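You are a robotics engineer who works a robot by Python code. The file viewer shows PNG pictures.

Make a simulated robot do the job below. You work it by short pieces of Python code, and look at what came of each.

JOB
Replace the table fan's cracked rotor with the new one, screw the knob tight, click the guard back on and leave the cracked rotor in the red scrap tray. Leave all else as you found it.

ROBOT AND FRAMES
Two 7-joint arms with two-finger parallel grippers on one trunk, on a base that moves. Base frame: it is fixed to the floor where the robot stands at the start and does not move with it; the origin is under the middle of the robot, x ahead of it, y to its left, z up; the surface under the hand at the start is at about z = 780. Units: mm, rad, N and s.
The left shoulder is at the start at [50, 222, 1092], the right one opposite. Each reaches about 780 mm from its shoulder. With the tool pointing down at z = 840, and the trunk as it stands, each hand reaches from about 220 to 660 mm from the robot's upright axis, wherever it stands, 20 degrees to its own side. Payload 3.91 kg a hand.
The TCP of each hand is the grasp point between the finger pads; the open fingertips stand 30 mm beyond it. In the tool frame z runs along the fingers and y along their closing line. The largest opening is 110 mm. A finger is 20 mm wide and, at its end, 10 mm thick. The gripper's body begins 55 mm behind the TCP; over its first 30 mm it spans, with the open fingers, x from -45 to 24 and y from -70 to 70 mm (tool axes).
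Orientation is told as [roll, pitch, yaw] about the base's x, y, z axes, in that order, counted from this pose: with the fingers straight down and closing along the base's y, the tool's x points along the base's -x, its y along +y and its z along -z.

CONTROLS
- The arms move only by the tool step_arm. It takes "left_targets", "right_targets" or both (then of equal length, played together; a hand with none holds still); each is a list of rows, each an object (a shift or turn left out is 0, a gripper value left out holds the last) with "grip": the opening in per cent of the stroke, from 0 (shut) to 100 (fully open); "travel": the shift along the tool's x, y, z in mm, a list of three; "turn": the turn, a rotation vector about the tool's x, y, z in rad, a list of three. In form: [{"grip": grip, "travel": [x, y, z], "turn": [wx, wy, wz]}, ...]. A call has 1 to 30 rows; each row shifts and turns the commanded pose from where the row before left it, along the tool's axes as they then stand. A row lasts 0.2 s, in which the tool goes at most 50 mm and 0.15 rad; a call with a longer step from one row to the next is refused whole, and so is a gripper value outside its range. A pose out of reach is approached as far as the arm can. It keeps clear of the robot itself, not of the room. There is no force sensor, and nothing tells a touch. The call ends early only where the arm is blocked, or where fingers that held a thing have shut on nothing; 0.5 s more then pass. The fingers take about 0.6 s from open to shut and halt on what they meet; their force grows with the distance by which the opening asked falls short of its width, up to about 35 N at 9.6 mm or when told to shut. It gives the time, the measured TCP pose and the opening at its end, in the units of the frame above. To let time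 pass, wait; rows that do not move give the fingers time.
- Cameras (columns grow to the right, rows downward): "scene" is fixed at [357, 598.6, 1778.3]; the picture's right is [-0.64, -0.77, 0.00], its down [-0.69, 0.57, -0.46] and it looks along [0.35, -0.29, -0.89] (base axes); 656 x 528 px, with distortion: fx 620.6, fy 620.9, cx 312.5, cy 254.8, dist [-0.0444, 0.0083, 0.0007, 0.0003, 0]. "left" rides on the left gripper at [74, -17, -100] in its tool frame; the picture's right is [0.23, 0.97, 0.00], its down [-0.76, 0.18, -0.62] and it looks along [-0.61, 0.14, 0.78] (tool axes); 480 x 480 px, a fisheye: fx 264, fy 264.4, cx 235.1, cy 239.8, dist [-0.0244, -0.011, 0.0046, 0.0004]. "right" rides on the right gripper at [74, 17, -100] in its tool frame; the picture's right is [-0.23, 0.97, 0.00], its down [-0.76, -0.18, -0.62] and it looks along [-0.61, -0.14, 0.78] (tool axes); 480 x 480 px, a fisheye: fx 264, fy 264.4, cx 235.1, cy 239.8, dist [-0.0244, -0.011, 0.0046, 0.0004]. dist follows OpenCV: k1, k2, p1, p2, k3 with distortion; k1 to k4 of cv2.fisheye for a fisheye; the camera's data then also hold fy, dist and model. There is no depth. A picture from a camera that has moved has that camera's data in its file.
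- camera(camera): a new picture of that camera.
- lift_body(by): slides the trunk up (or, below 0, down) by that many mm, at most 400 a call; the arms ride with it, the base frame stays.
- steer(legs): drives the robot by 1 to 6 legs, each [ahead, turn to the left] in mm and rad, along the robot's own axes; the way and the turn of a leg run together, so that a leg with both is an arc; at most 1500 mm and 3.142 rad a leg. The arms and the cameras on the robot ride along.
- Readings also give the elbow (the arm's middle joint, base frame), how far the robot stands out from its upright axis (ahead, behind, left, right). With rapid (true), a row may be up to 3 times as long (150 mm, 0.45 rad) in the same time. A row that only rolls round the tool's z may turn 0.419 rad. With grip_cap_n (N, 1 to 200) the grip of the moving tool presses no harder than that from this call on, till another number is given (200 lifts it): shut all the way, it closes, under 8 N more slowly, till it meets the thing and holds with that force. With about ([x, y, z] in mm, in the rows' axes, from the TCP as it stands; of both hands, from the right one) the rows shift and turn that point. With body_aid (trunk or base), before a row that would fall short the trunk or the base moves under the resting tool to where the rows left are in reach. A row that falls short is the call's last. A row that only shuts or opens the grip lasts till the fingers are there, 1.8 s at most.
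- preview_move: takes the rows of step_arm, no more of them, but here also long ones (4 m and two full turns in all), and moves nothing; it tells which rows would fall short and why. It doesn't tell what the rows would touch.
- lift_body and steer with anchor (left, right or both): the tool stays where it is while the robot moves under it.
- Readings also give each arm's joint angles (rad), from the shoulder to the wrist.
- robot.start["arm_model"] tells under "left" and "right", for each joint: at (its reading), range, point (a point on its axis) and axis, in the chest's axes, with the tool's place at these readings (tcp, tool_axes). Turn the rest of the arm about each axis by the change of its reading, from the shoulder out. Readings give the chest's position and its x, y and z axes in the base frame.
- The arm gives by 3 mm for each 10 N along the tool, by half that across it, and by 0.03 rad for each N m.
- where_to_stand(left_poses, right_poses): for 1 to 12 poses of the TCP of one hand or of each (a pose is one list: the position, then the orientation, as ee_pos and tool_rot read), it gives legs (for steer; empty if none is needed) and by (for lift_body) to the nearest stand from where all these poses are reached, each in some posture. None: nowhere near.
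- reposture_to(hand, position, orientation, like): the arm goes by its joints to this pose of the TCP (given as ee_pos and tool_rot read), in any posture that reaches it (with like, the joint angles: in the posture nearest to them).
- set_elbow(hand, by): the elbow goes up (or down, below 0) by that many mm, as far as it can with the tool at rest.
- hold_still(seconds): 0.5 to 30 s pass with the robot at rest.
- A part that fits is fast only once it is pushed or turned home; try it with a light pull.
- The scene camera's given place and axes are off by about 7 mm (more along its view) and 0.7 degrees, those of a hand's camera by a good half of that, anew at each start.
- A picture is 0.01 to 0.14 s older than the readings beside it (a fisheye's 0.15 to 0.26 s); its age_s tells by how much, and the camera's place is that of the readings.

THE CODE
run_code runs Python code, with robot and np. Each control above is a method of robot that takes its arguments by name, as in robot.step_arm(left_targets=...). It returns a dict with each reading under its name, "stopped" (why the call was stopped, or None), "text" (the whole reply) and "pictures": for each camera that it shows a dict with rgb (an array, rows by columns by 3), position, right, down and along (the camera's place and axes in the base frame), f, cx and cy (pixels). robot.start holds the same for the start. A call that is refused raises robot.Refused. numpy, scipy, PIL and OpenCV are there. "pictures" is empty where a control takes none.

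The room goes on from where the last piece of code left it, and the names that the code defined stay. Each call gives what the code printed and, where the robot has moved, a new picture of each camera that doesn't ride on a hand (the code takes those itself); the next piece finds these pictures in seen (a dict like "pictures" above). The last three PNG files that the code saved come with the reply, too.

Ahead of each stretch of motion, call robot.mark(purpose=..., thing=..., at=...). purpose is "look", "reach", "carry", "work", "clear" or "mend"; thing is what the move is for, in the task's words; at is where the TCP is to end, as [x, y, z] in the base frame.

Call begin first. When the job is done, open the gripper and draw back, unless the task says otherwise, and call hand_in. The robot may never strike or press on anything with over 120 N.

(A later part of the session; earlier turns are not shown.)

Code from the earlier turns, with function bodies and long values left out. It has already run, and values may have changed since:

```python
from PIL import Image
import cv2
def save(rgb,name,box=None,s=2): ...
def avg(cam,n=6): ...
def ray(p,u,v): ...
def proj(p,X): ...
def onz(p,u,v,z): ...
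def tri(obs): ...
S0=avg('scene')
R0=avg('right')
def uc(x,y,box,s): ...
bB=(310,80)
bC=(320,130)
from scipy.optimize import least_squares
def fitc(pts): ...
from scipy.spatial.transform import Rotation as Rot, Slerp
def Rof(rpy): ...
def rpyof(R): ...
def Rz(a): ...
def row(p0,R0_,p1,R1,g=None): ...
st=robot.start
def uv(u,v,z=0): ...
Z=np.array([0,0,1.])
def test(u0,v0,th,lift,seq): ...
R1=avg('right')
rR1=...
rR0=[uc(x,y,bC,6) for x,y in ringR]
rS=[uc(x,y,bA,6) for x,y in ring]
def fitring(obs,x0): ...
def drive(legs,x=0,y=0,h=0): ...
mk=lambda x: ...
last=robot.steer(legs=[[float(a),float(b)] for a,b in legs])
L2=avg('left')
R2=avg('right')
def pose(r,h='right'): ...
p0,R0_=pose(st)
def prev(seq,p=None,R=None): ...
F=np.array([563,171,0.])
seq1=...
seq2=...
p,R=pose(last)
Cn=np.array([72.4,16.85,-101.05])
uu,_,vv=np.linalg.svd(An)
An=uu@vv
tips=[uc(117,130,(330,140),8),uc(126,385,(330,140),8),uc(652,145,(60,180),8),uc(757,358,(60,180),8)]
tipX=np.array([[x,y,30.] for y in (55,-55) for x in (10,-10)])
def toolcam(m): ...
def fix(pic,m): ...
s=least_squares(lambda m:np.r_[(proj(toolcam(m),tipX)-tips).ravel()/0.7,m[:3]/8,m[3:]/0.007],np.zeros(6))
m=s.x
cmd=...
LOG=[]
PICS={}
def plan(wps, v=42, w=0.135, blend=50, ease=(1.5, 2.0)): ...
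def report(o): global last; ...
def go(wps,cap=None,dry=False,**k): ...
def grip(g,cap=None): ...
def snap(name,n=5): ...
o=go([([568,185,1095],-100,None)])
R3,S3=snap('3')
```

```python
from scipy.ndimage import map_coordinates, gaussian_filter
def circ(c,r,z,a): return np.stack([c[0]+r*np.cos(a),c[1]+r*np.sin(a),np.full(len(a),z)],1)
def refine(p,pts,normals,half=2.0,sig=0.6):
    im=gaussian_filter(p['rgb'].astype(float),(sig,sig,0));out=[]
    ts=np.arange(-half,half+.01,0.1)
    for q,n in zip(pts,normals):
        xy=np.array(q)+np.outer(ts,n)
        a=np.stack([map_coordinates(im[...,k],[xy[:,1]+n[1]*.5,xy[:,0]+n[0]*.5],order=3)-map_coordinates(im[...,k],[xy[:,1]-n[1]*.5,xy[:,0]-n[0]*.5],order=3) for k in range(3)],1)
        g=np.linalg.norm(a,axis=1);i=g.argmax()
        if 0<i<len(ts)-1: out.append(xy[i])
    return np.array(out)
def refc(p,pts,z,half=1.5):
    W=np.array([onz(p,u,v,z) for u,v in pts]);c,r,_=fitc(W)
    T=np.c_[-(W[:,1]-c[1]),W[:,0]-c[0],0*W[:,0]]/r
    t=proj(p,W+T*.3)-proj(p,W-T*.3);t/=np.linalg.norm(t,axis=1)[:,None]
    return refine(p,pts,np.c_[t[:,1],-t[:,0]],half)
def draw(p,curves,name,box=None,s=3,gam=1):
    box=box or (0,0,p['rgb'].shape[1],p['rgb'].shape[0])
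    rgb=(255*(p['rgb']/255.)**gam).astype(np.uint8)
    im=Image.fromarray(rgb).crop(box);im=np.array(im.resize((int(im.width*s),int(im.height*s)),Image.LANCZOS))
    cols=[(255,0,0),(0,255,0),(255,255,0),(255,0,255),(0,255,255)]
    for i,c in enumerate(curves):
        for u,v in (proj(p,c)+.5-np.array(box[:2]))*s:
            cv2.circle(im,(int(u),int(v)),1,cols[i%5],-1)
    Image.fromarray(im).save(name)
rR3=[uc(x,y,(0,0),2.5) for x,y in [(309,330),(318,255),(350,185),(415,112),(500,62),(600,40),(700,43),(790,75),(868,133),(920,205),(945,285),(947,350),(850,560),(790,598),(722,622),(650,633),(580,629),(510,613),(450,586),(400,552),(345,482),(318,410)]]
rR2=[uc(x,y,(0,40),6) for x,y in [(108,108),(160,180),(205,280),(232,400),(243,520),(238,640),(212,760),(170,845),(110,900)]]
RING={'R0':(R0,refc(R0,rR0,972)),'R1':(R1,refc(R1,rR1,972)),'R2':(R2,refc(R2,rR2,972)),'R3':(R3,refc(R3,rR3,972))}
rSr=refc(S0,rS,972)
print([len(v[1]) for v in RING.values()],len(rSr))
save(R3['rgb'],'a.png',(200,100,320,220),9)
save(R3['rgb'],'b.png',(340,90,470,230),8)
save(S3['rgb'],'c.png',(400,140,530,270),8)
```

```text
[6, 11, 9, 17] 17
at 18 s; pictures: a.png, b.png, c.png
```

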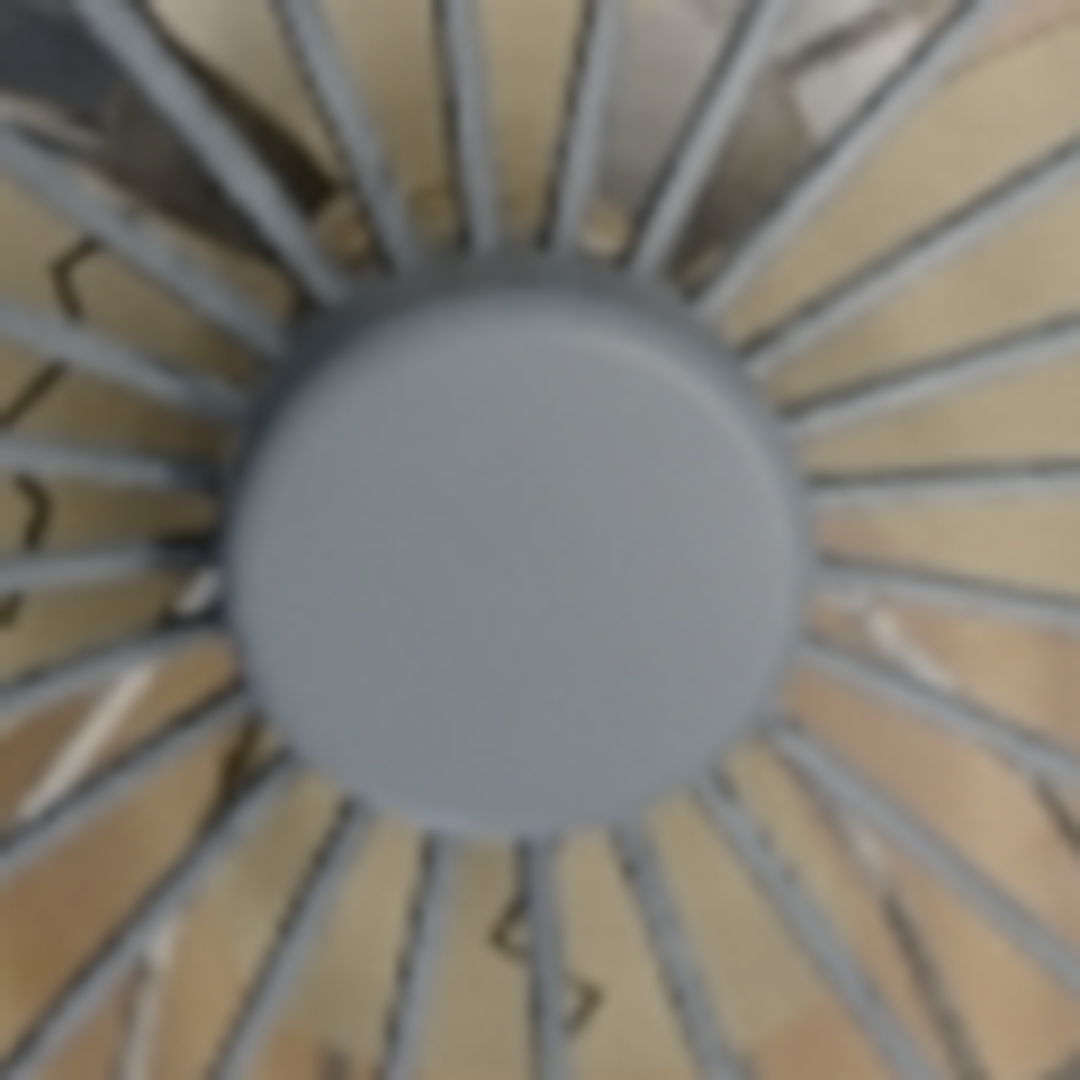

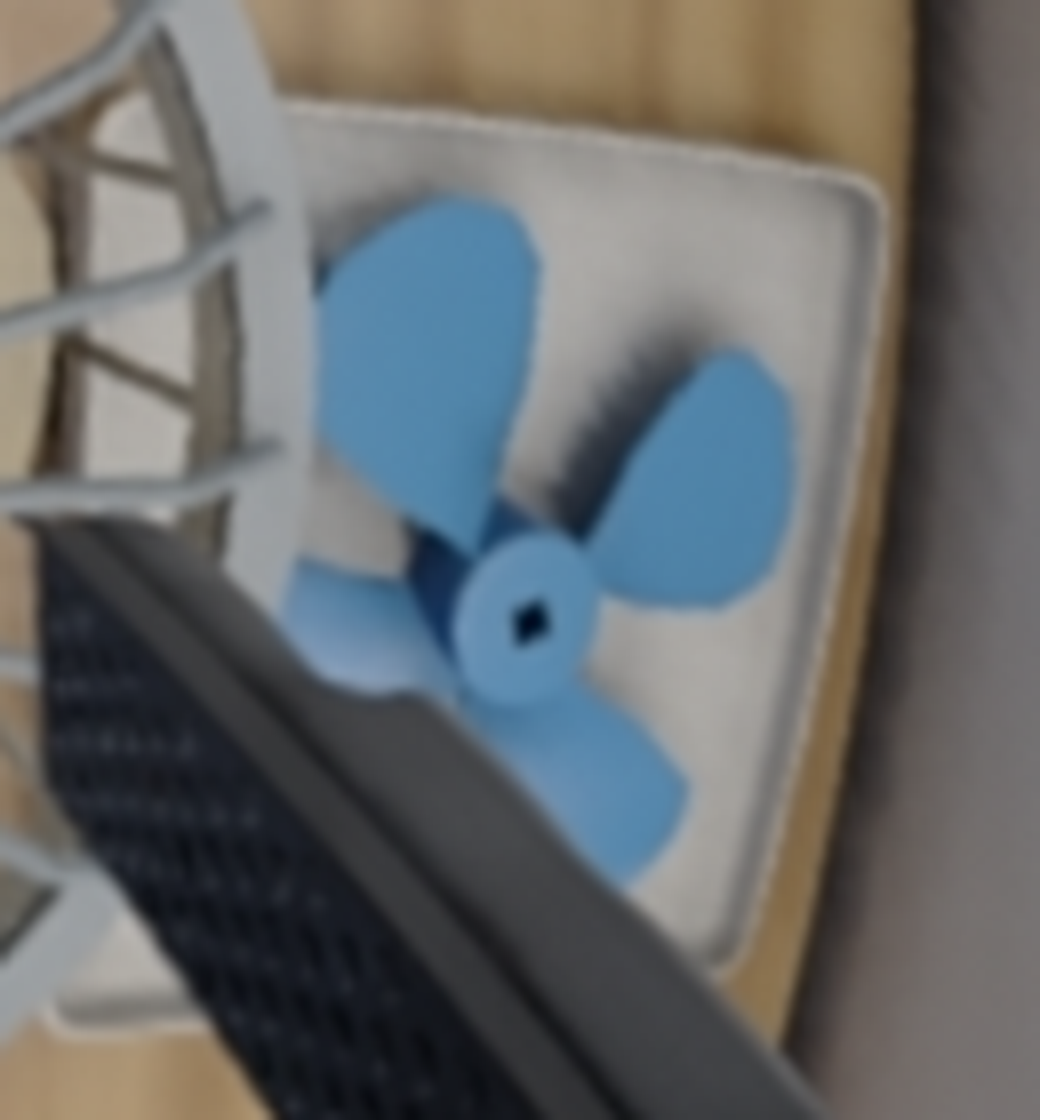

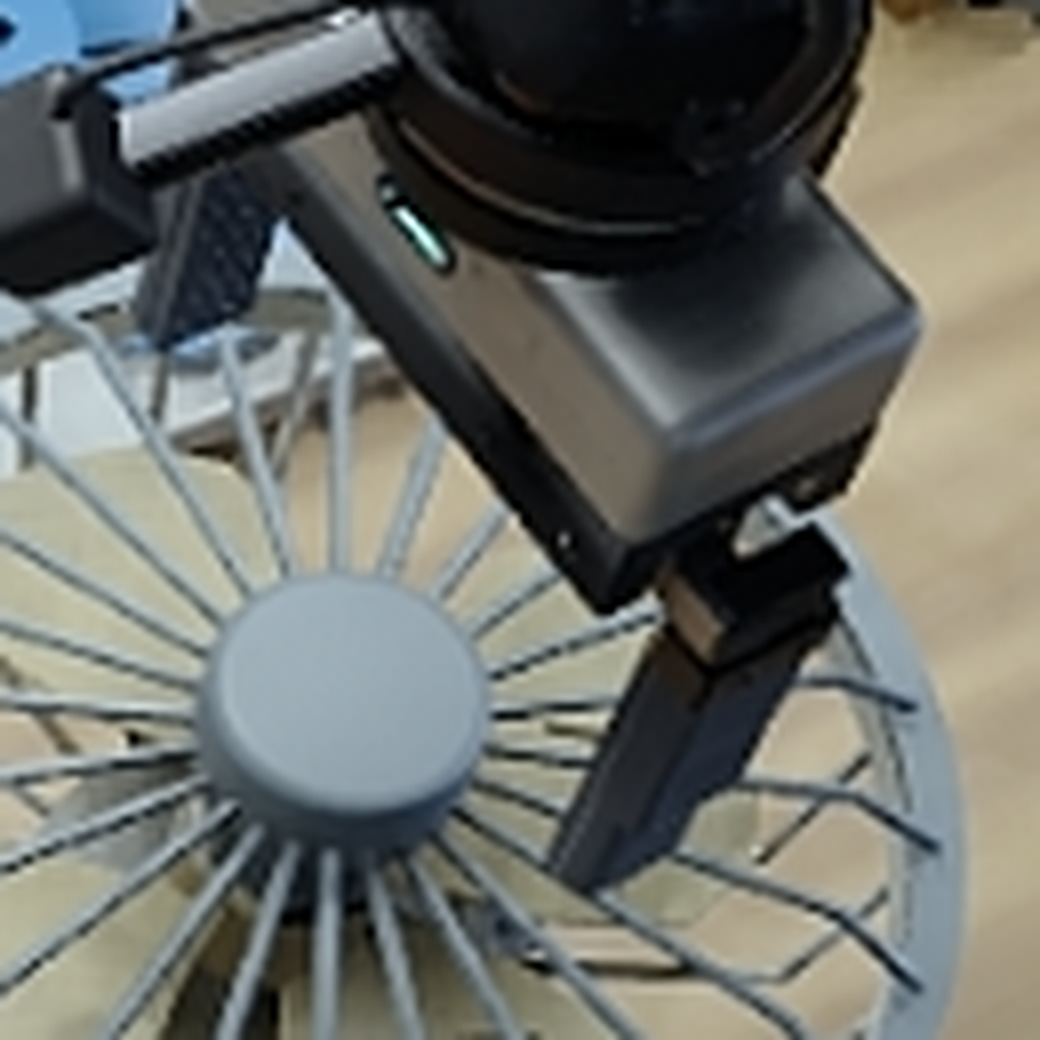

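```python
def pert(pic,d):
    Rr=Rot.from_rotvec(d[3:]).as_matrix();q=dict(pic)
    q.update(position=pic['position']+d[:3],right=Rr@pic['right'],down=Rr@pic['down'],along=Rr@pic['along']);return q
HP={'R0':R0,'R1':R1,'R2':R2,'R3':R3}
PT={'hub':[('S',uc(532,383,bB,6)),('R2',uc(56,950,(0,40),6)),('R3',uc(531,623,(340,90),8))],
 'button':[('R0',uc(423,183,bC,6)),('R1',uc(419,204,(300,110),6)),('R2',uc(310,175,(0,40),6))],
 'sheet':[('S',(290,261)),('R2',uc(398,32,(60,180),8))],
 'g1':[('S',uc(88,272,bB,6)),('R3',uc(875,185,(340,90),8)),('R2',uc(260,1197,(0,40),6))],
 'g3':[('S',uc(988,545,bB,6)),('R3',uc(52,1030,(340,90),8)),('R1',(248.5,235))],
 'red':[('S',(195,320)),('R1',uc(928,688,(300,110),6)),('R2',(200.5,200))]}
p3,Rr3=PICS['3']['read']
def cres(p,pts,c,z,r):
    W=np.array([onz(p,u,v,z) for u,v in pts]);a=np.arctan2(W[:,1]-c[1],W[:,0]-c[0])
    q=proj(p,circ(c,r,z,a));t=proj(p,circ(c,r,z,a+1e-3))-q;t/=np.linalg.norm(t,axis=1)[:,None]
    d=np.array(pts)-q;return d[:,0]*t[:,1]-d[:,1]*t[:,0]
def BA(wt=1):
    names=list(PT);x0=np.r_[m,np.zeros(6),np.zeros(6*len(HP)),[572,171,968,122,1005],np.concatenate([tri([((S0 if k=='S' else HP[k]),*q) for k,q in PT[n]])[0] for n in names])]
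    def un(x):
        C={k:pert(fix(v,x[:6]),x[12+6*i:18+6*i]) for i,(k,v) in enumerate(HP.items())};C['S']=pert(S0,x[6:12]);j=12+6*len(HP)
        return C,x[j:j+5],x[j+5:].reshape(-1,3)
    def res(x):
        C,g,X=un(x);r=[x[:3]/8,x[3:6]/.007,x[6:9]/10,x[9:12]/.012,(x[12:12+6*len(HP)].reshape(-1,6)/np.array([.7,.7,.7,.0015,.0015,.0015])).ravel()]
        r.append(wt*(proj(toolcam(x[:6]),tipX)-tips).ravel()/.7)
        r.append(wt*(proj(C['S'],p3+tipX[:2]@Rr3.T)-[uc(163,350,(400,140),8),uc(248,310,(400,140),8)]).ravel()/.7)
        for k in RING: r.append(cres(C[k],RING[k][1],g[:2],g[2],g[3])/.6)
        r.append(cres(C['S'],rSr,g[:2],g[2],g[3])/.6)
        r.append((proj(C['S'],[g[0],g[1],g[4]])[0]-uc(348,690,(400,140),8))/.7);r.append((proj(C['R3'],[g[0],g[1],g[4]])[0]-uc(518,575,(200,100),9))/1.5)
        for n,Xi in zip(names,X):
            for k,q in PT[n]: r.append((proj(C[k],Xi)[0]-q)/(.4 if n in('hub','button') else 1))
        return np.concatenate(r)
    s=least_squares(res,x0,x_scale='jac',loss='soft_l1');C,g,X=un(s.x)
    sd=np.sqrt(np.diag(np.linalg.inv(s.jac.T@s.jac)))
    print('rms',np.sqrt(np.mean(s.fun**2)),'m',s.x[:6],sd[:6],'scene',s.x[6:12],'\nguard',g,sd[12+6*len(HP):17+6*len(HP)],dict(zip(names,X)))
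    return s.x,C,g
_=BA(0);xs,C,g=BA(1)
```

```text
rms 0.3874805269218783 m [-9.875 -4.196  3.953  0.003  0.002  0.003] [1.461 1.062 7.76  0.002 0.004 0.002] scene [ 2.802 -0.667  6.613  0.001  0.005 -0.003] 
guard [ 577.004  167.829  969.307  121.581 1003.295] [0.723 0.717 7.803 0.363 7.949] {'hub': array([814.888,  -0.622, 813.869]), 'button': array([512.314, 185.995, 809.317]), 'sheet': array([755.202, 317.333, 804.82 ]), 'g1': array([949.851,  74.362, 797.508]), 'g3': array([682.554, -80.663, 795.119]), 'red': array([778.094, 507.896, 788.007])}
rms 0.5171602203612513 m [-9.409 -5.859  9.471  0.002  0.     0.002] [0.605 0.458 0.579 0.002 0.003 0.002] scene [ 0.873 -0.912  1.755  0.001  0.003 -0.003] 
guard [576.658 167.263 964.116 121.665 997.986] [0.643 0.643 0.854 0.327 1.966] {'hub': array([816.546,  -3.368, 805.958]), 'button': array([512.603, 185.714, 803.649]), 'sheet': array([755.695, 316.554, 798.924]), 'g1': array([951.444,  72.651, 790.717]), 'g3': array([682.321, -81.039, 790.878]), 'red': array([777.822, 507.503, 784.008])}
at 18 s; pictures: none, as the robot has not moved
```

```python
m=xs[:6].copy();ds=xs[6:12].copy()
def inter(lines):
    A=np.zeros((2,2));b=np.zeros(2)
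    for a,c in lines:
        a=np.array(a,float);d=np.array(c)-a;d/=np.linalg.norm(d);M=np.eye(2)-np.outer(d,d);A+=M;b+=M@a
    return np.linalg.solve(A,b)
aa=np.radians(np.arange(0,360,4.))
for z in (992,995,998):
    print(z,fitc([onz(C['R3'],*uc(x,y,(200,100),9),z) for x,y in [(225,600),(250,700),(320,785),(400,828),(490,842),(580,832),(670,795),(745,738),(790,670),(812,590),(812,530)]]))
for z in (978,981,984):
    print('spoke roots',z,[np.linalg.norm(onz(C['R3'],*uc(x,y,(200,100),9),z)[:2]-g[:2]).round(1) for x,y in [(340,298),(408,265),(487,250),(567,253),(645,275)]],[np.linalg.norm(onz(C['S'],*uc(x,y,(400,140),8),z)[:2]-g[:2]).round(1) for x,y in [(255,828),(292,845),(330,850),(368,848),(405,850)]])
draw(C['R3'],[circ(g,25,996,aa),circ(g,25,982,aa)],'a.png',(200,100,320,220),8)
draw(C['S'],[circ(g,25,996,aa),circ(g,25,982,aa)],'b.png',(400,190,490,280),11)
```

```text
992 (array([575.685, 164.684]), np.float64(26.38956348771284), np.float64(0.3172189622111167))
995 (array([575.933, 165.909]), np.float64(25.98521928042612), np.float64(0.312358493417474))
998 (array([576.18 , 167.134]), np.float64(25.58087507313483), np.float64(0.30749802462379644))
spoke roots 978 [np.float64(25.1), np.float64(24.8), np.float64(24.6), np.float64(24.8), np.float64(25.4)] [np.float64(23.1), np.float64(22.6), np.float64(21.9), np.float64(22.0), np.float64(24.9)]
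spoke roots 981 [np.float64(25.7), np.float64(25.5), np.float64(25.3), np.float64(25.5), np.float64(25.9)] [np.float64(24.7), np.float64(24.3), np.float64(23.6), np.float64(23.4), np.float64(25.9)]
spoke roots 984 [np.float64(26.4), np.float64(26.3), np.float64(26.1), np.float64(26.2), np.float64(26.5)] [np.float64(26.3), np.float64(26.0), np.float64(25.2), np.float64(24.9), np.float64(27.1)]
at 18 s; pictures: a.png, b.png
```

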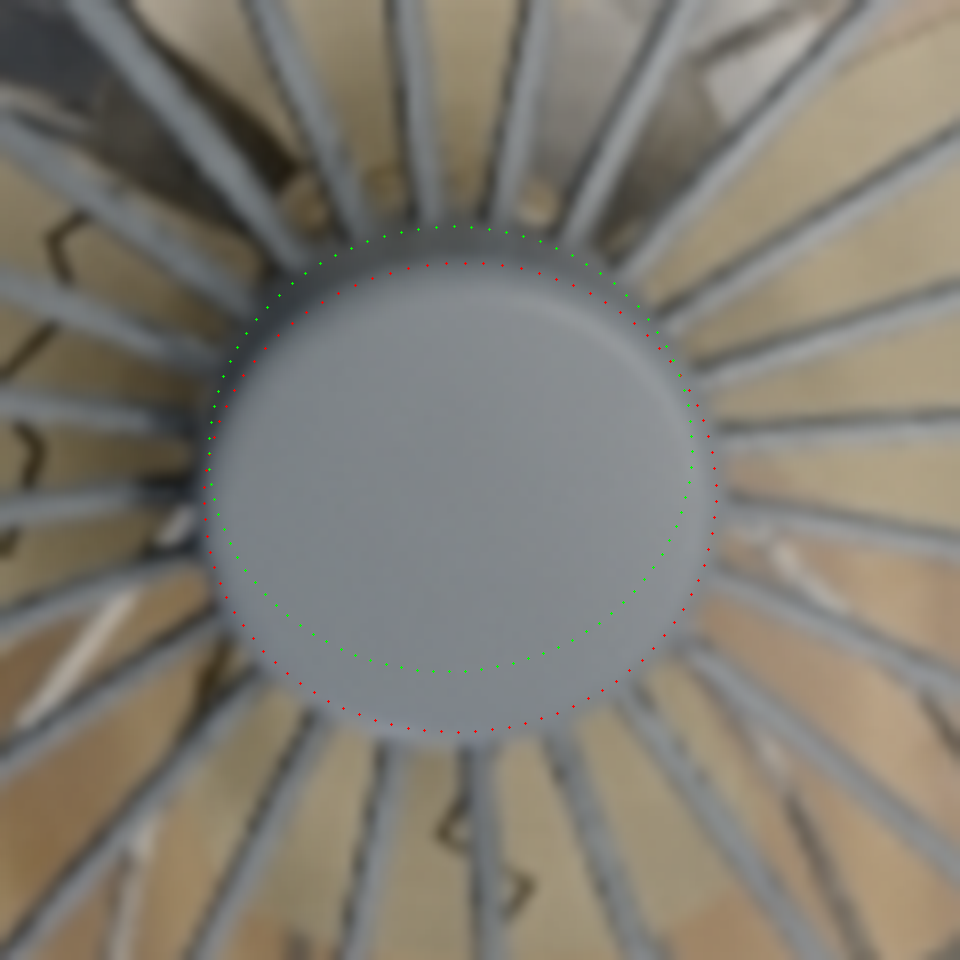

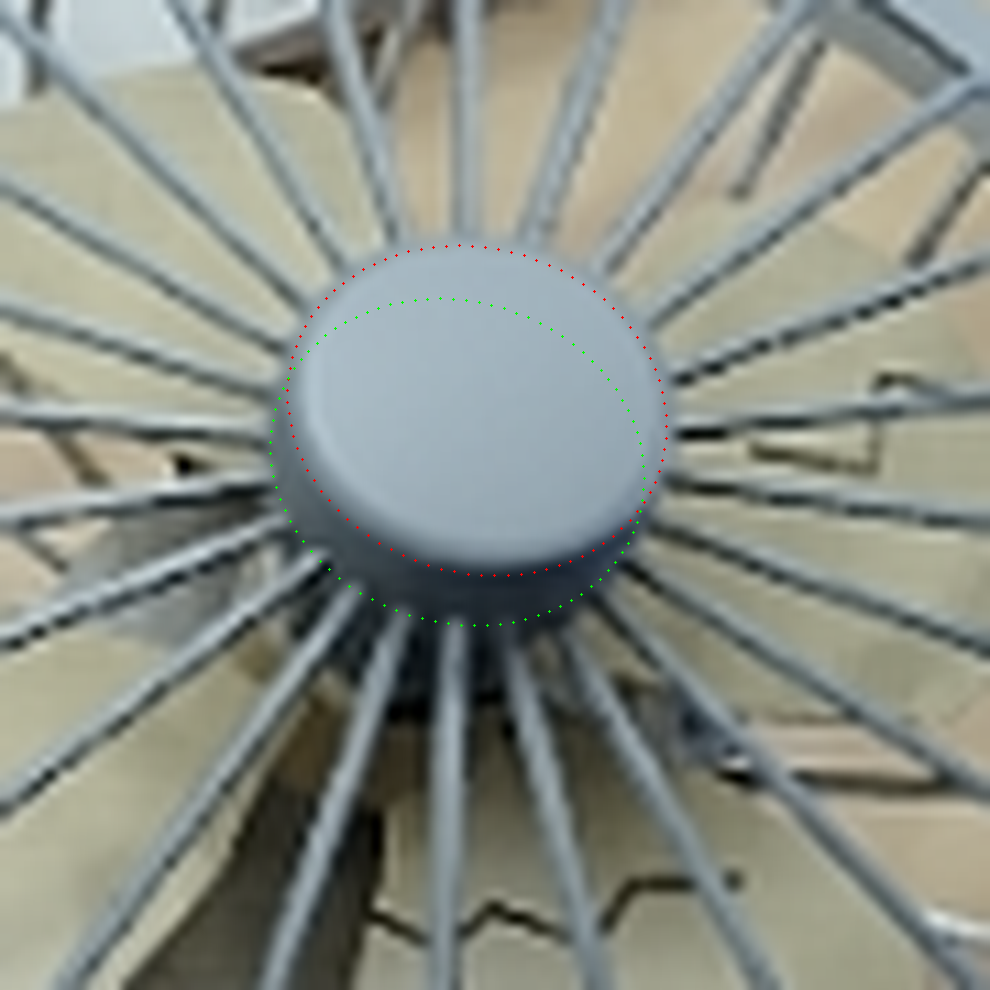

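```python
cmd['p']=pose(last)[0].copy()
F=np.array([576.6,167.3,0])
robot.mark(purpose='reach',thing='guard',at=[576.6,167.3,1016])
go([(F+Z*1055,None,68),(F+Z*1016,None,66)],v=25,blend=25)
def snap(name,n=5):
    r0=avg('right',n);s0=avg('scene',n);r=fix(r0,m);s=pert(s0,ds)
    PICS[name]={'r':r0,'s':s0,'cmd':dict(cmd),'read':pose(last),'w':last['right_grip_width']}
    return r,s
r,s=snap('4')
draw(r,[circ(g,26,995,aa),circ(g,26,982,aa),circ(g,g[3],g[2],aa)],'a.png',(40,40,440,340),3)
draw(s,[],'b.png',(350,150,540,340),5)
```

```text
t 19.0 pos [ 574.7  169.1 1017.3] err [-1.9  1.8  1.3] yaw -100.0 roterr [-0.003  0.002 -0.004] w 74.3 q [1.881, 1.796, -1.705, 2.334, -1.503, 1.744, -0.435] chest z 1175.2
at 19 s; pictures: scene, a.png, b.png
```

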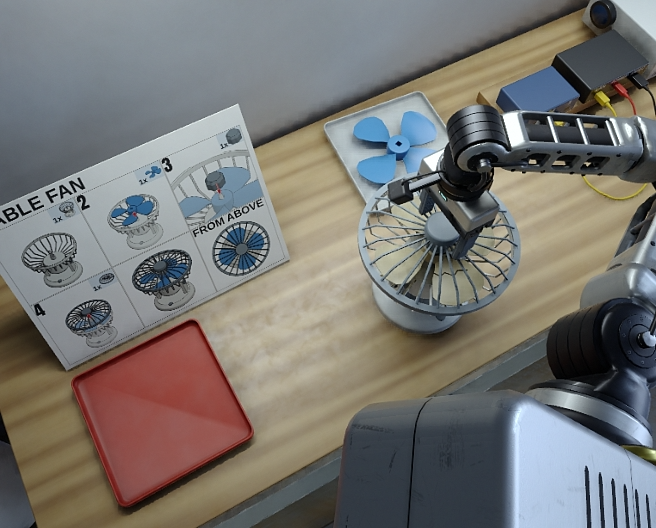

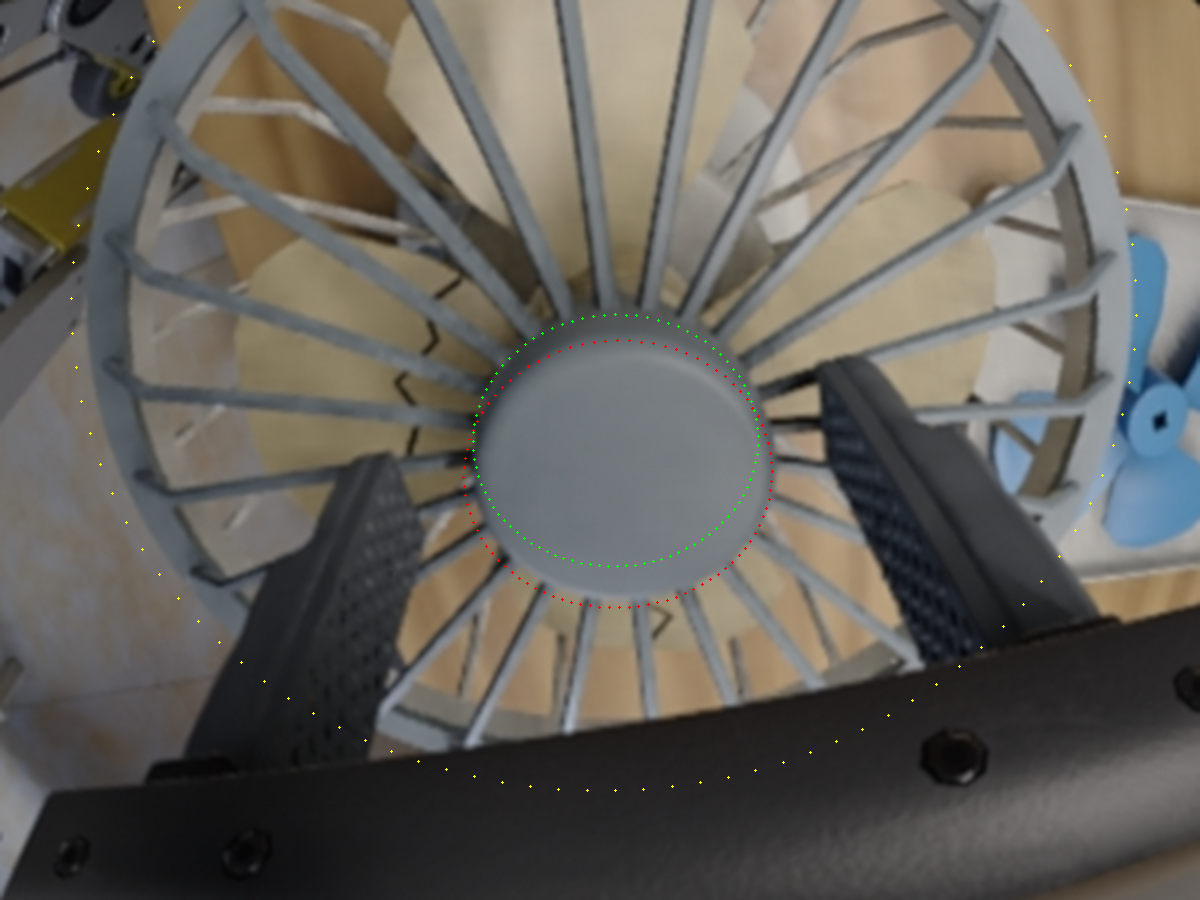

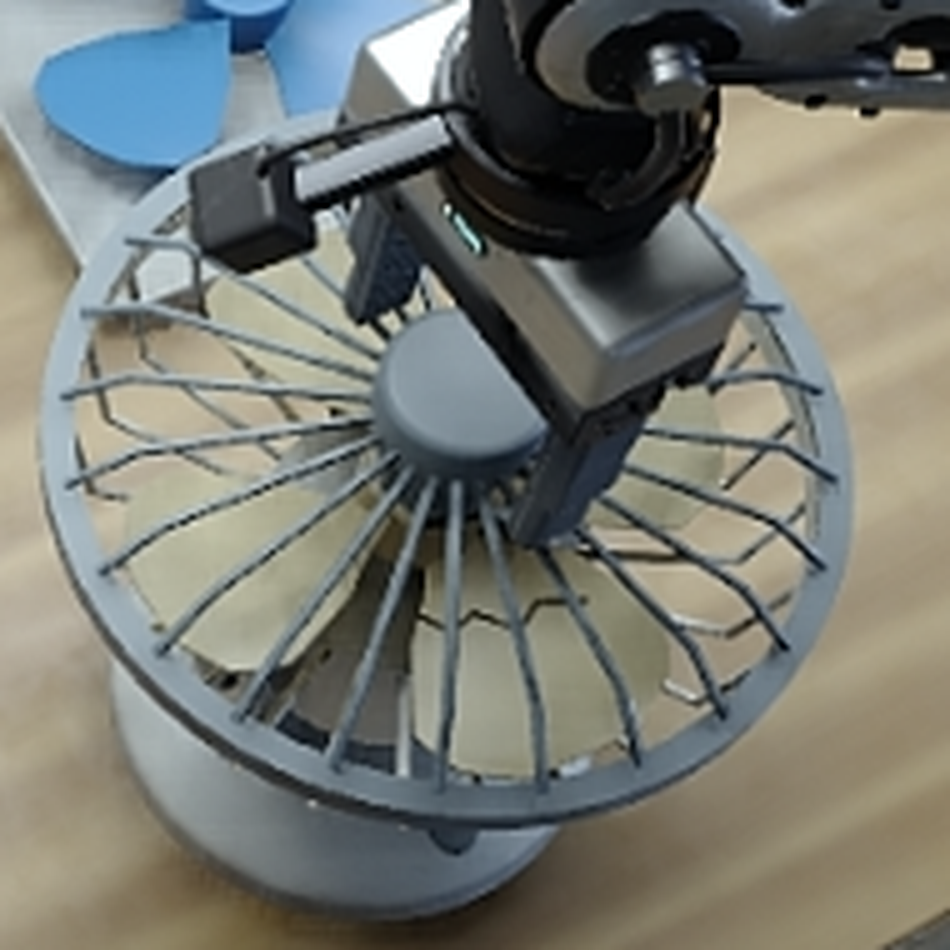

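```python
def tcp_from(pic):
    Aw=np.array([pic['right'],pic['down'],pic['along']]).T;Rt=Aw@An.T
    return pic['position']-Rt@Cn,Rt
for k in '34':
    a,b=tcp_from(PICS[k]['r']);print(a,rpyof(b),PICS[k]['read'][0],rpyof(PICS[k]['read'][1]))
R4=PICS['4']['r'];HP['R4']=R4
rR4=[uc(x,y,(40,40),3) for x,y in [(185,10),(140,75),(108,150),(90,240),(89,330),(104,420),(135,500),(180,570),(225,622),(1020,12),(1068,75),(1105,150),(1124,215),(1131,290),(1127,370),(1110,440),(1088,500)]]
RING['R4']=(R4,refc(R4,rR4,972));print(len(RING['R4'][1]))
PT['hub'].append(('R4',uc(1160,420,(40,40),3)))
xs,C,g=BA(1);print(xs[12:12+6*len(HP)].reshape(-1,6))
capR4=[uc(x,y,(40,40),3) for x,y in [(480,515),(520,570),(565,593),(615,599),(660,594),(705,579),(745,548),(768,510),(774,475)]]
for z in (990,993,996): print(z,fitc([onz(C['R4'],u,v,z) for u,v in refc(C['R4'],capR4,z)]))
tc=toolcam(xs[:6])
for z in (20,22,24,26): print('tool',z,fitc([onz(tc,u,v,z) for u,v in refc(C['R4'],capR4,995)]))
for z in (52,54,56,58): print('tool ring',z,fitc([onz(tc,u,v,z) for u,v in RING['R4'][1]]))
tc['rgb']=R4['rgb']
draw(tc,[np.array([[x,y,30] for x in np.linspace(-10,10,11) for y in (37.15,-37.15)])],'a.png',(140,120,360,260),5,.7)
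```

```text
[ 569.283  184.881 1096.227] [-0.001 -0.002 -1.748] [ 569.9  181.7 1095.7] [-0.002 -0.003 -1.747]
[ 576.631  170.645 1018.07 ] [ 0.001 -0.005 -1.749] [ 574.7  169.1 1017.3] [-0.001 -0.003 -1.749]
15
rms 0.6387645051543651 m [-9.532 -5.763  9.575  0.003  0.     0.003] [0.623 0.408 0.562 0.002 0.003 0.002] scene [ 0.715 -2.057  1.346  0.002  0.003 -0.003] 
guard [577.303 167.028 963.385 121.661 997.273] [0.616 0.538 0.857 0.326 1.958] {'hub': array([816.303,  -1.921, 807.381]), 'button': array([513.172, 185.362, 802.953]), 'sheet': array([756.066, 316.784, 799.272]), 'g1': array([951.694,  72.925, 790.839]), 'g3': array([683.288, -81.661, 789.545]), 'red': array([778.93 , 507.475, 782.897])}
[[ 0.095 -0.247 -0.177 -0.    -0.    -0.   ]
 [-0.204  0.377 -0.133 -0.     0.     0.001]
 [-0.232  0.181 -0.036  0.     0.    -0.   ]
 [ 1.321 -0.593 -0.348 -0.    -0.001  0.001]
 [-0.697  0.014  3.349 -0.     0.001 -0.001]]
990 (array([575.528, 163.178]), np.float64(27.340630569590747), np.float64(0.14342662370578926))
993 (array([576.076, 164.837]), np.float64(26.671675056337907), np.float64(0.1399173399590631))
996 (array([576.625, 166.497]), np.float64(26.002719543076463), np.float64(0.13640805621253174))
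tool 20 (array([-0.581,  1.97 ]), np.float64(24.797471037576805), np.float64(0.13154006278711622))
tool 22 (array([-1.719,  1.807]), np.float64(25.24236770734059), np.float64(0.1339000508595179))
tool 24 (array([-2.858,  1.643]), np.float64(25.687264377104395), np.float64(0.13626003893192815))
tool 26 (array([-3.996,  1.479]), np.float64(26.132161046868177), np.float64(0.13862002700433176))
tool ring 52 (array([0.126, 2.425]), np.float64(116.63546344981411), np.float64(0.17066431424632858))
tool ring 54 (array([-0.749,  2.304]), np.float64(118.26132588785252), np.float64(0.17304332222417446))
tool ring 56 (array([-1.623,  2.183]), np.float64(119.88718832589093), np.float64(0.17542233020201684))
tool ring 58 (array([-2.498,  2.063]), np.float64(121.51305076392934), np.float64(0.1778013381798644))
at 19 s; pictures: a.png
```

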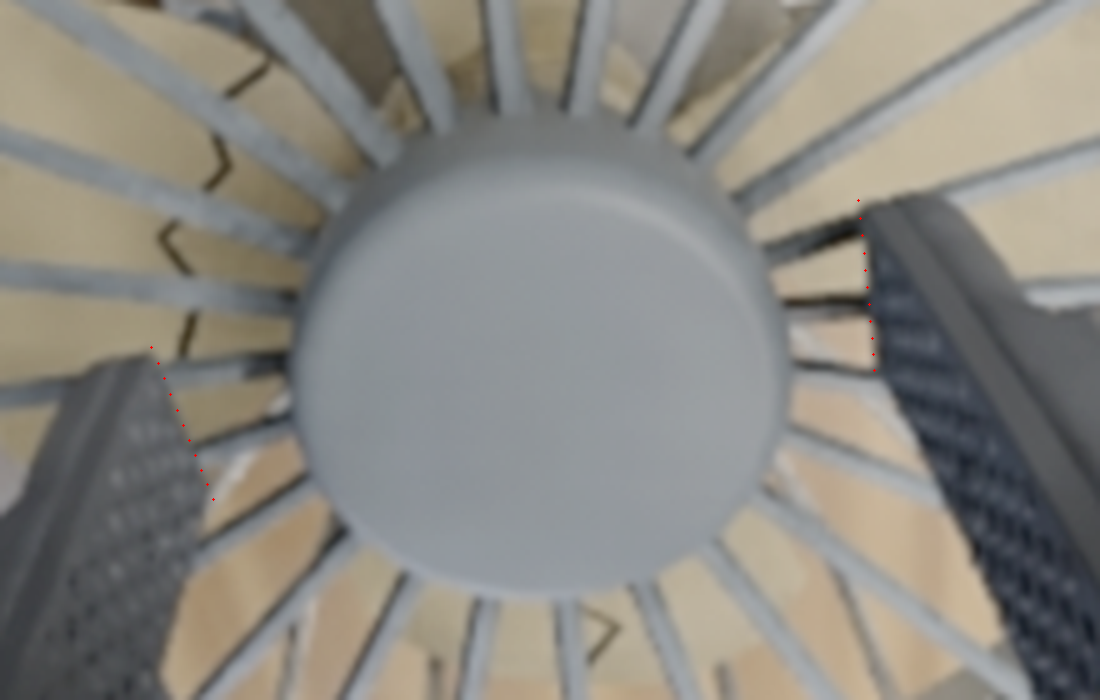

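```python
r,s=snap('4b');a,b=tcp_from(PICS['4b']['r']);print(a,rpyof(b))
pts=refc(r,RING['R4'][1],964,2.5)
for z in (54,56,58): print('tool ring',z,len(pts),fitc([onz(tc,u,v,z) for u,v in pts]))
print(np.abs(r['rgb'].astype(float)-R4['rgb']).mean())
o=robot.camera(camera='right');print(o['text'],o.keys())
for z in (128,130,132,134): print('tool ring R3',z,fitc([onz(tc,u,v,z) for u,v in RING['R3'][1]]))
```

```text
[ 576.631  170.645 1018.07 ] [ 0.001 -0.005 -1.749]
tool ring 54 14 (array([-0.843,  2.366]), np.float64(118.3419102668434), np.float64(0.2186358339910939))
tool ring 56 14 (array([-1.719,  2.247]), np.float64(119.96888058282848), np.float64(0.22164165002965333))
tool ring 58 14 (array([-2.595,  2.127]), np.float64(121.59585089881357), np.float64(0.2246474660682164))
0.9290813078703704
taken dict_keys(['stopped', 'text', 'taken', 'pictures'])
tool ring R3 128 (array([-13.724,   9.424]), np.float64(119.16875072563819), np.float64(0.22953169303231946))
tool ring R3 130 (array([-14.422,   9.409]), np.float64(120.2546935072346), np.float64(0.2316233343701653))
tool ring R3 132 (array([-15.12 ,   9.394]), np.float64(121.3406362888307), np.float64(0.23371497570799665))
tool ring R3 134 (array([-15.818,   9.378]), np.float64(122.42657907042685), np.float64(0.23580661704582953))
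at 19 s; pictures: none, as the robot has not moved
```

```python
def led(pic,guess,w=9):
    u,v=np.round(guess).astype(int);a=pic['rgb'][v-w:v+w+1,u-w:u+w+1].astype(float)
    wt=np.clip(a[...,1]-110,0,None)*((a[...,1]-a[...,0])>12)
    yy,xx=np.mgrid[-w:w+1,-w:w+1];return np.array([u+(wt*xx).sum()/wt.sum(),v+(wt*yy).sum()/wt.sum()])
S4=PICS['4b']['s'];l3=led(S3,(452,168));l4=led(S4,(442.5,195.5));print(l3,l4,l4-l3)
CS=C['S'];m=xs[:6].copy();ds=xs[6:12].copy()
XL,e=tri([(CS,*l3),(C['R3'],225,436.5)]);a3,b3=tcp_from(R3);print(b3.T@(XL-a3),e)
for d in [(7.3,-14.2,-78.2),(5,-13.8,-74.5),(5.2,-14.5,-78.3),(4.8,-12.6,-78.4),(6.7,-14.4,-79.7)]:
    print(d,proj(CS,XL+d)-proj(CS,XL))
save(S4['rgb'],'a.png',(400,180,500,280),10)
```

```text
[451.965 168.592] [442.794 195.977] [-9.17  27.385]
[ 20.099   0.717 -84.743] [np.float64(0.17137993027440004), np.float64(0.1713799302743193)]
(7.3, -14.2, -78.2) [[-8.398 25.462]]
(5, -13.8, -74.5) [[-6.802 25.243]]
(5.2, -14.5, -78.3) [[-7.089 26.439]]
(4.8, -12.6, -78.4) [[-7.918 27.482]]
(6.7, -14.4, -79.7) [[-8.175 26.307]]
at 19 s; pictures: a.png
```

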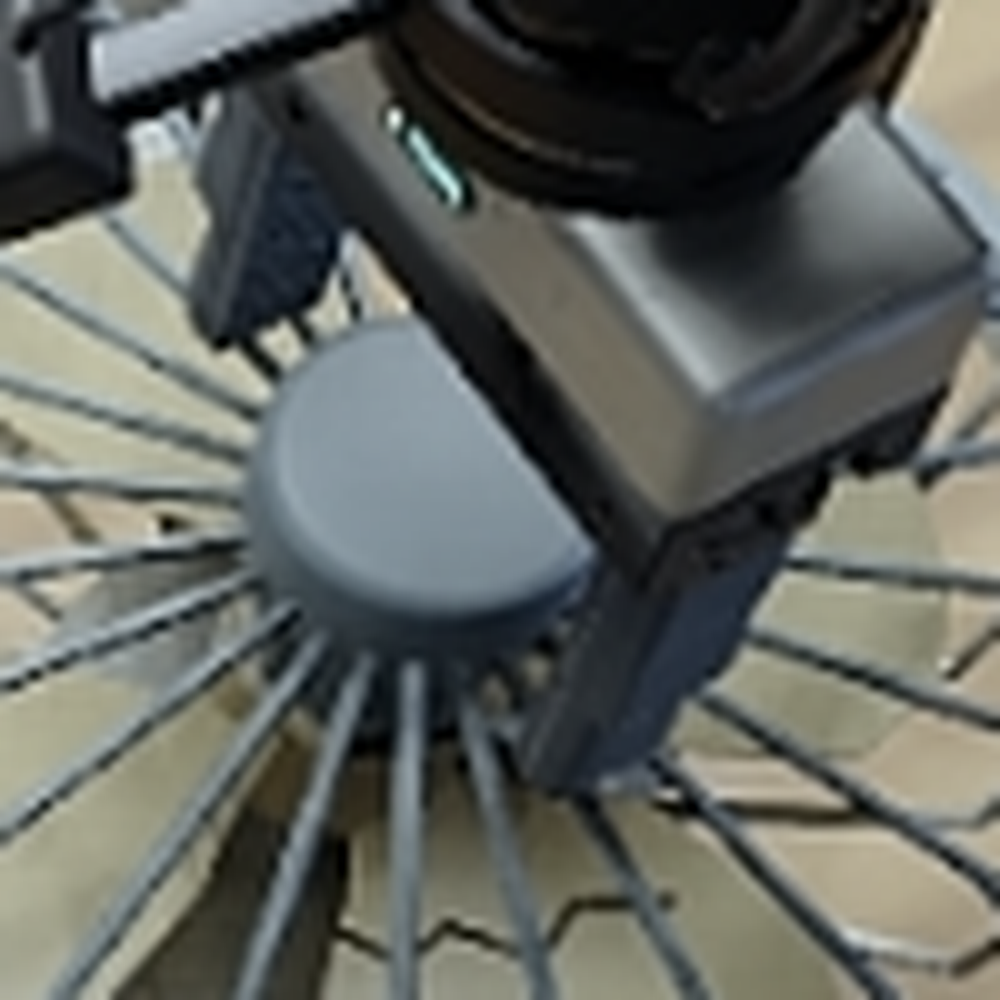

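```python
def BA(wt=1,fs=0.02,pn=0.9,verbose=True):
    names=list(PT);nH=len(HP)
    x0=np.r_[m,ds,np.zeros(6*nH),[577,167,964,122,998],np.zeros(4),np.concatenate([tri([((S0 if k=='S' else HP[k]),*q) for k,q in PT[n]])[0] for n in names])];j=12+6*nH
    def intr(q,k): q=dict(q);q.update(f=264*(1+k[0]),fy=264.4*(1+k[0]),cx=235.1+k[1],cy=239.8+k[2]);return q
    def un(x):
        k_=x[j+5:j+9]
        C={k:intr(pert(fix(v,x[:6]),x[12+6*i:18+6*i]),k_) for i,(k,v) in enumerate(HP.items())};C['S']=pert(S0,x[6:12]);C['S'].update(f=620.6*(1+k_[3]),fy=620.9*(1+k_[3]))
        return C,x[j:j+5],x[j+9:].reshape(-1,3),k_
    def parts(x):
        C,g,X,k_=un(x);r={'prior':np.r_[x[:3]/8,x[3:6]/.007,x[6:9]/10,x[9:12]/.012,k_/np.array([fs,fs*200,fs*200,fs])],'pose':(x[12:j].reshape(-1,6)/np.array([pn,pn,pn,.002,.002,.002])).ravel()}
        r['tips']=wt*(proj(intr(toolcam(x[:6]),k_),tipX)-tips).ravel()/.7
        r['tipsS']=wt*(proj(C['S'],a3+tipX[:2]@b3.T)-[uc(163,350,(400,140),8),uc(248,310,(400,140),8)]).ravel()/.9
        for k in RING: r['ring'+k]=cres(C[k],RING[k][1],g[:2],g[2],g[3])/.6
        r['ringS']=cres(C['S'],rSr,g[:2],g[2],g[3])/.6
        r['cap']=np.r_[(proj(C['S'],[g[0],g[1],g[4]])[0]-uc(348,690,(400,140),8))/.7,(proj(C['R3'],[g[0],g[1],g[4]])[0]-uc(518,575,(200,100),9))/1.5]
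        for n,Xi in zip(names,X): r[n]=np.concatenate([(proj(C[k],Xi)[0]-q)/(.4 if n in('hub','button') or n[0]=='k' else 1) for k,q in PT[n]])
        return r
    s=least_squares(lambda x:np.concatenate(list(parts(x).values())),x0,x_scale='jac');C,g,X,k_=un(s.x)
    sd=np.sqrt(np.diag(np.linalg.inv(s.jac.T@s.jac)))
    print('rms',np.sqrt(np.mean(s.fun**2)),'m',s.x[:6],sd[:6],'scene',s.x[6:12],'\nguard',g,sd[j:j+5],'intr',k_,sd[j+5:j+9],dict(zip(names,X)));print(s.x[12:j].reshape(-1,6))
    if verbose:
        for k,v in parts(s.x).items(): print(k,np.round(v,1))
    return s.x,C,g,k_
out=BA()
```

```text
rms 0.529083105355528 m [-9.316 -5.827  8.17   0.004 -0.001  0.003] [0.545 0.409 0.846 0.004 0.005 0.003] scene [ 1.554 -1.295 -0.672  0.002  0.004 -0.001] 
guard [577.439 167.496 961.432 121.672 995.485] [0.567 0.552 0.925 0.337 1.856] intr [ 0.007 -0.405  1.545  0.   ] [0.004 1.422 1.342 0.009] {'hub': array([819.641,  -5.315, 798.282]), 'button': array([513.351, 185.905, 799.649]), 'sheet': array([756.077, 317.133, 795.624]), 'g1': array([954.651,  71.558, 783.223]), 'g3': array([683.547, -81.073, 786.539]), 'red': array([779.497, 507.825, 777.347])}
[[ 0.022 -0.331 -0.424 -0.     0.    -0.001]
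 [-0.297  0.555 -0.152  0.    -0.     0.001]
 [-0.532  0.37  -0.081  0.     0.001 -0.001]
 [ 1.16  -0.487 -1.274  0.    -0.002  0.001]
 [-0.56   0.168  1.723 -0.     0.001 -0.001]]
prior [-1.2 -0.7  1.   0.6 -0.1  0.4  0.2 -0.1 -0.1  0.1  0.4 -0.1  0.4 -0.1
  0.4  0. ]
pose [ 0.  -0.4 -0.5 -0.1  0.  -0.3 -0.3  0.6 -0.2  0.1 -0.1  0.7 -0.6  0.4
 -0.1  0.2  0.4 -0.4  1.3 -0.5 -1.4  0.1 -0.8  0.4 -0.6  0.2  1.9 -0.1
  0.7 -0.3]
tips [-0.5 -1.2 -0.5  1.4 -0.1 -1.4  0.4  1.7]
tipsS [-0.9  0.9  0.7 -0.3]
ringR0 [ 0.   0.3  0.9 -1.3 -0.   0.2]
ringR1 [ 0.3 -0.2 -0.2  0.3  0.4  0.4 -0.   0.6  0.7 -1.  -1.3]
ringR2 [-0.2 -0.1 -0.1  0.2  0.1  0.4  0.5 -1.   0.3]
ringR3 [-0.3 -0.3 -0.4 -0.   0.2 -0.2 -0.2 -0.3 -0.2 -0.1  0.7  0.1 -0.4 -0.3
 -0.4  0.3 -0.2]
ringR4 [ 0.3 -0.4 -0.   0.2  0.2  0.4  0.1  0.2  0.5  0.  -0.4  0.4 -0.2 -0.1
  0.7]
ringS [ 0.1  0.   0.   0.5  0.3 -1.6  0.5  0.2  0.1  0.2  0.1 -0.5 -0.1 -0.2
 -0.1  0.1  0.1]
cap [0.3 0.2 0.2 0. ]
hub [ 0.3 -0.4 -0.2  0.5 -0.  -0.6 -0.5  0.1]
button [ 0.4  0.1 -0.7  0.8  0.3 -1. ]
sheet [-0.2 -0.1 -0.2 -0.2]
g1 [-0.8  0.8  0.1  0.8 -0.4  0.2]
g3 [ 0.3  0.5  0.1 -0.2 -0.1  0.6]
red [ 0.1 -0.2  0.1 -0.4  0.1  0.2]
at 19 s; pictures: none, as the robot has not moved
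```

```python
def go(wps,cap=None,dry=False,pre=None,post=None,**k):
    g0=cmd['g']
    if pre is not None: cmd['g']=float(pre)
    rows,P_=plan(wps,**k);cmd['g']=g0
    if pre is not None: rows=[{'grip':float(pre)}]+rows;P_=np.vstack([np.r_[cmd['p'],cmd['yaw'],pre],P_])
    if post is not None: rows=rows+[{'grip':float(post)}];P_=np.vstack([P_,np.r_[P_[-1,:4],post]])
    pv=robot.preview_move(right_targets=rows[:30])['text']
    if dry or 'every row' not in pv:
        print('NOT MOVED',len(rows),pv)
        if dry: return P_
        raise RuntimeError('reach')
    for i in range(0,len(rows),30):
        kw={} if cap is None else {'grip_cap_n':cap}
        o=robot.step_arm(right_targets=rows[i:i+30],**kw)
        x=P_[min(i+30,len(rows))-1];cmd.update(p=x[:3].copy(),yaw=x[3],R=Rof([0,0,np.radians(x[3])]),g=x[4])
        report(o)
        if o['stopped']: print(o['text']);raise RuntimeError('stopped')
    return o
def tool(d): return cmd['p']+cmd['R']@np.array(d,float)
robot.mark(purpose='reach',thing='guard',at=[577,167,1012])
go([(tool([-2.7,1.8,5.3]),None,None)],post=0,ease=(1,1))
r,s=snap('5');print(tcp_from(PICS['5']['r'])[0])
tc=toolcam(m)
def TC(pic): q=toolcam(m);q['rgb']=pic['rgb'];return q
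def trackc(p,c,z,rad,angs,half=4,free='z',it=3):
    c=np.array(c[:2],float)
    for i in range(it):
        a=np.radians(angs);q=proj(p,circ(c,rad,z,a));t=proj(p,circ(c,rad,z,a+1e-3))-q;t/=np.linalg.norm(t,axis=1)[:,None]
        pts=refine(p,q,np.c_[t[:,1],-t[:,0]],half if i==0 else 1.5)
        if free=='z':
            s_=least_squares(lambda x:cres(p,pts,x[:2],x[2],rad),[*c,z],loss='cauchy',f_scale=.5);c=s_.x[:2];z=s_.x[2]
        elif free=='r':
            s_=least_squares(lambda x:cres(p,pts,x[:2],z,x[2]),[*c,rad],loss='cauchy',f_scale=.5);c=s_.x[:2];rad=s_.x[2]
        else:
            s_=least_squares(lambda x:cres(p,pts,x[:2],z,rad),c,loss='cauchy',f_scale=.5);c=s_.x[:2]
    return np.r_[c,z,rad,len(pts),np.median(np.abs(s_.fun))]
RA=np.r_[np.arange(-105,-15,3.),np.arange(15,100,3.)]
print(trackc(TC(R4),(-2.5,2),58,121.66,RA));x5=trackc(TC(r),(0,0),53,121.66,RA,5);print(x5)
draw(TC(r),[circ(x5,x5[3],x5[2],aa)],'a.png',(20,0,460,340),2.7)
draw(s,[],'b.png',(350,150,540,340),5)
```

```text
t 20.5 pos [ 576.9  169.2 1017.4] err [-1.004  4.872  6.7  ] yaw -100.0 roterr [ 0.002 -0.004 -0.004] w 49.2 q [1.874, 1.799, -1.7, 2.325, -1.506, 1.735, -0.447] chest z 1174.5  
[ 576.521  170.876 1017.933]
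[ -2.71    1.976  58.203 121.66   50.      0.107]
[ -4.128  -0.785  54.438 121.66   50.      0.106]
at 21 s; pictures: scene, a.png, b.png
```

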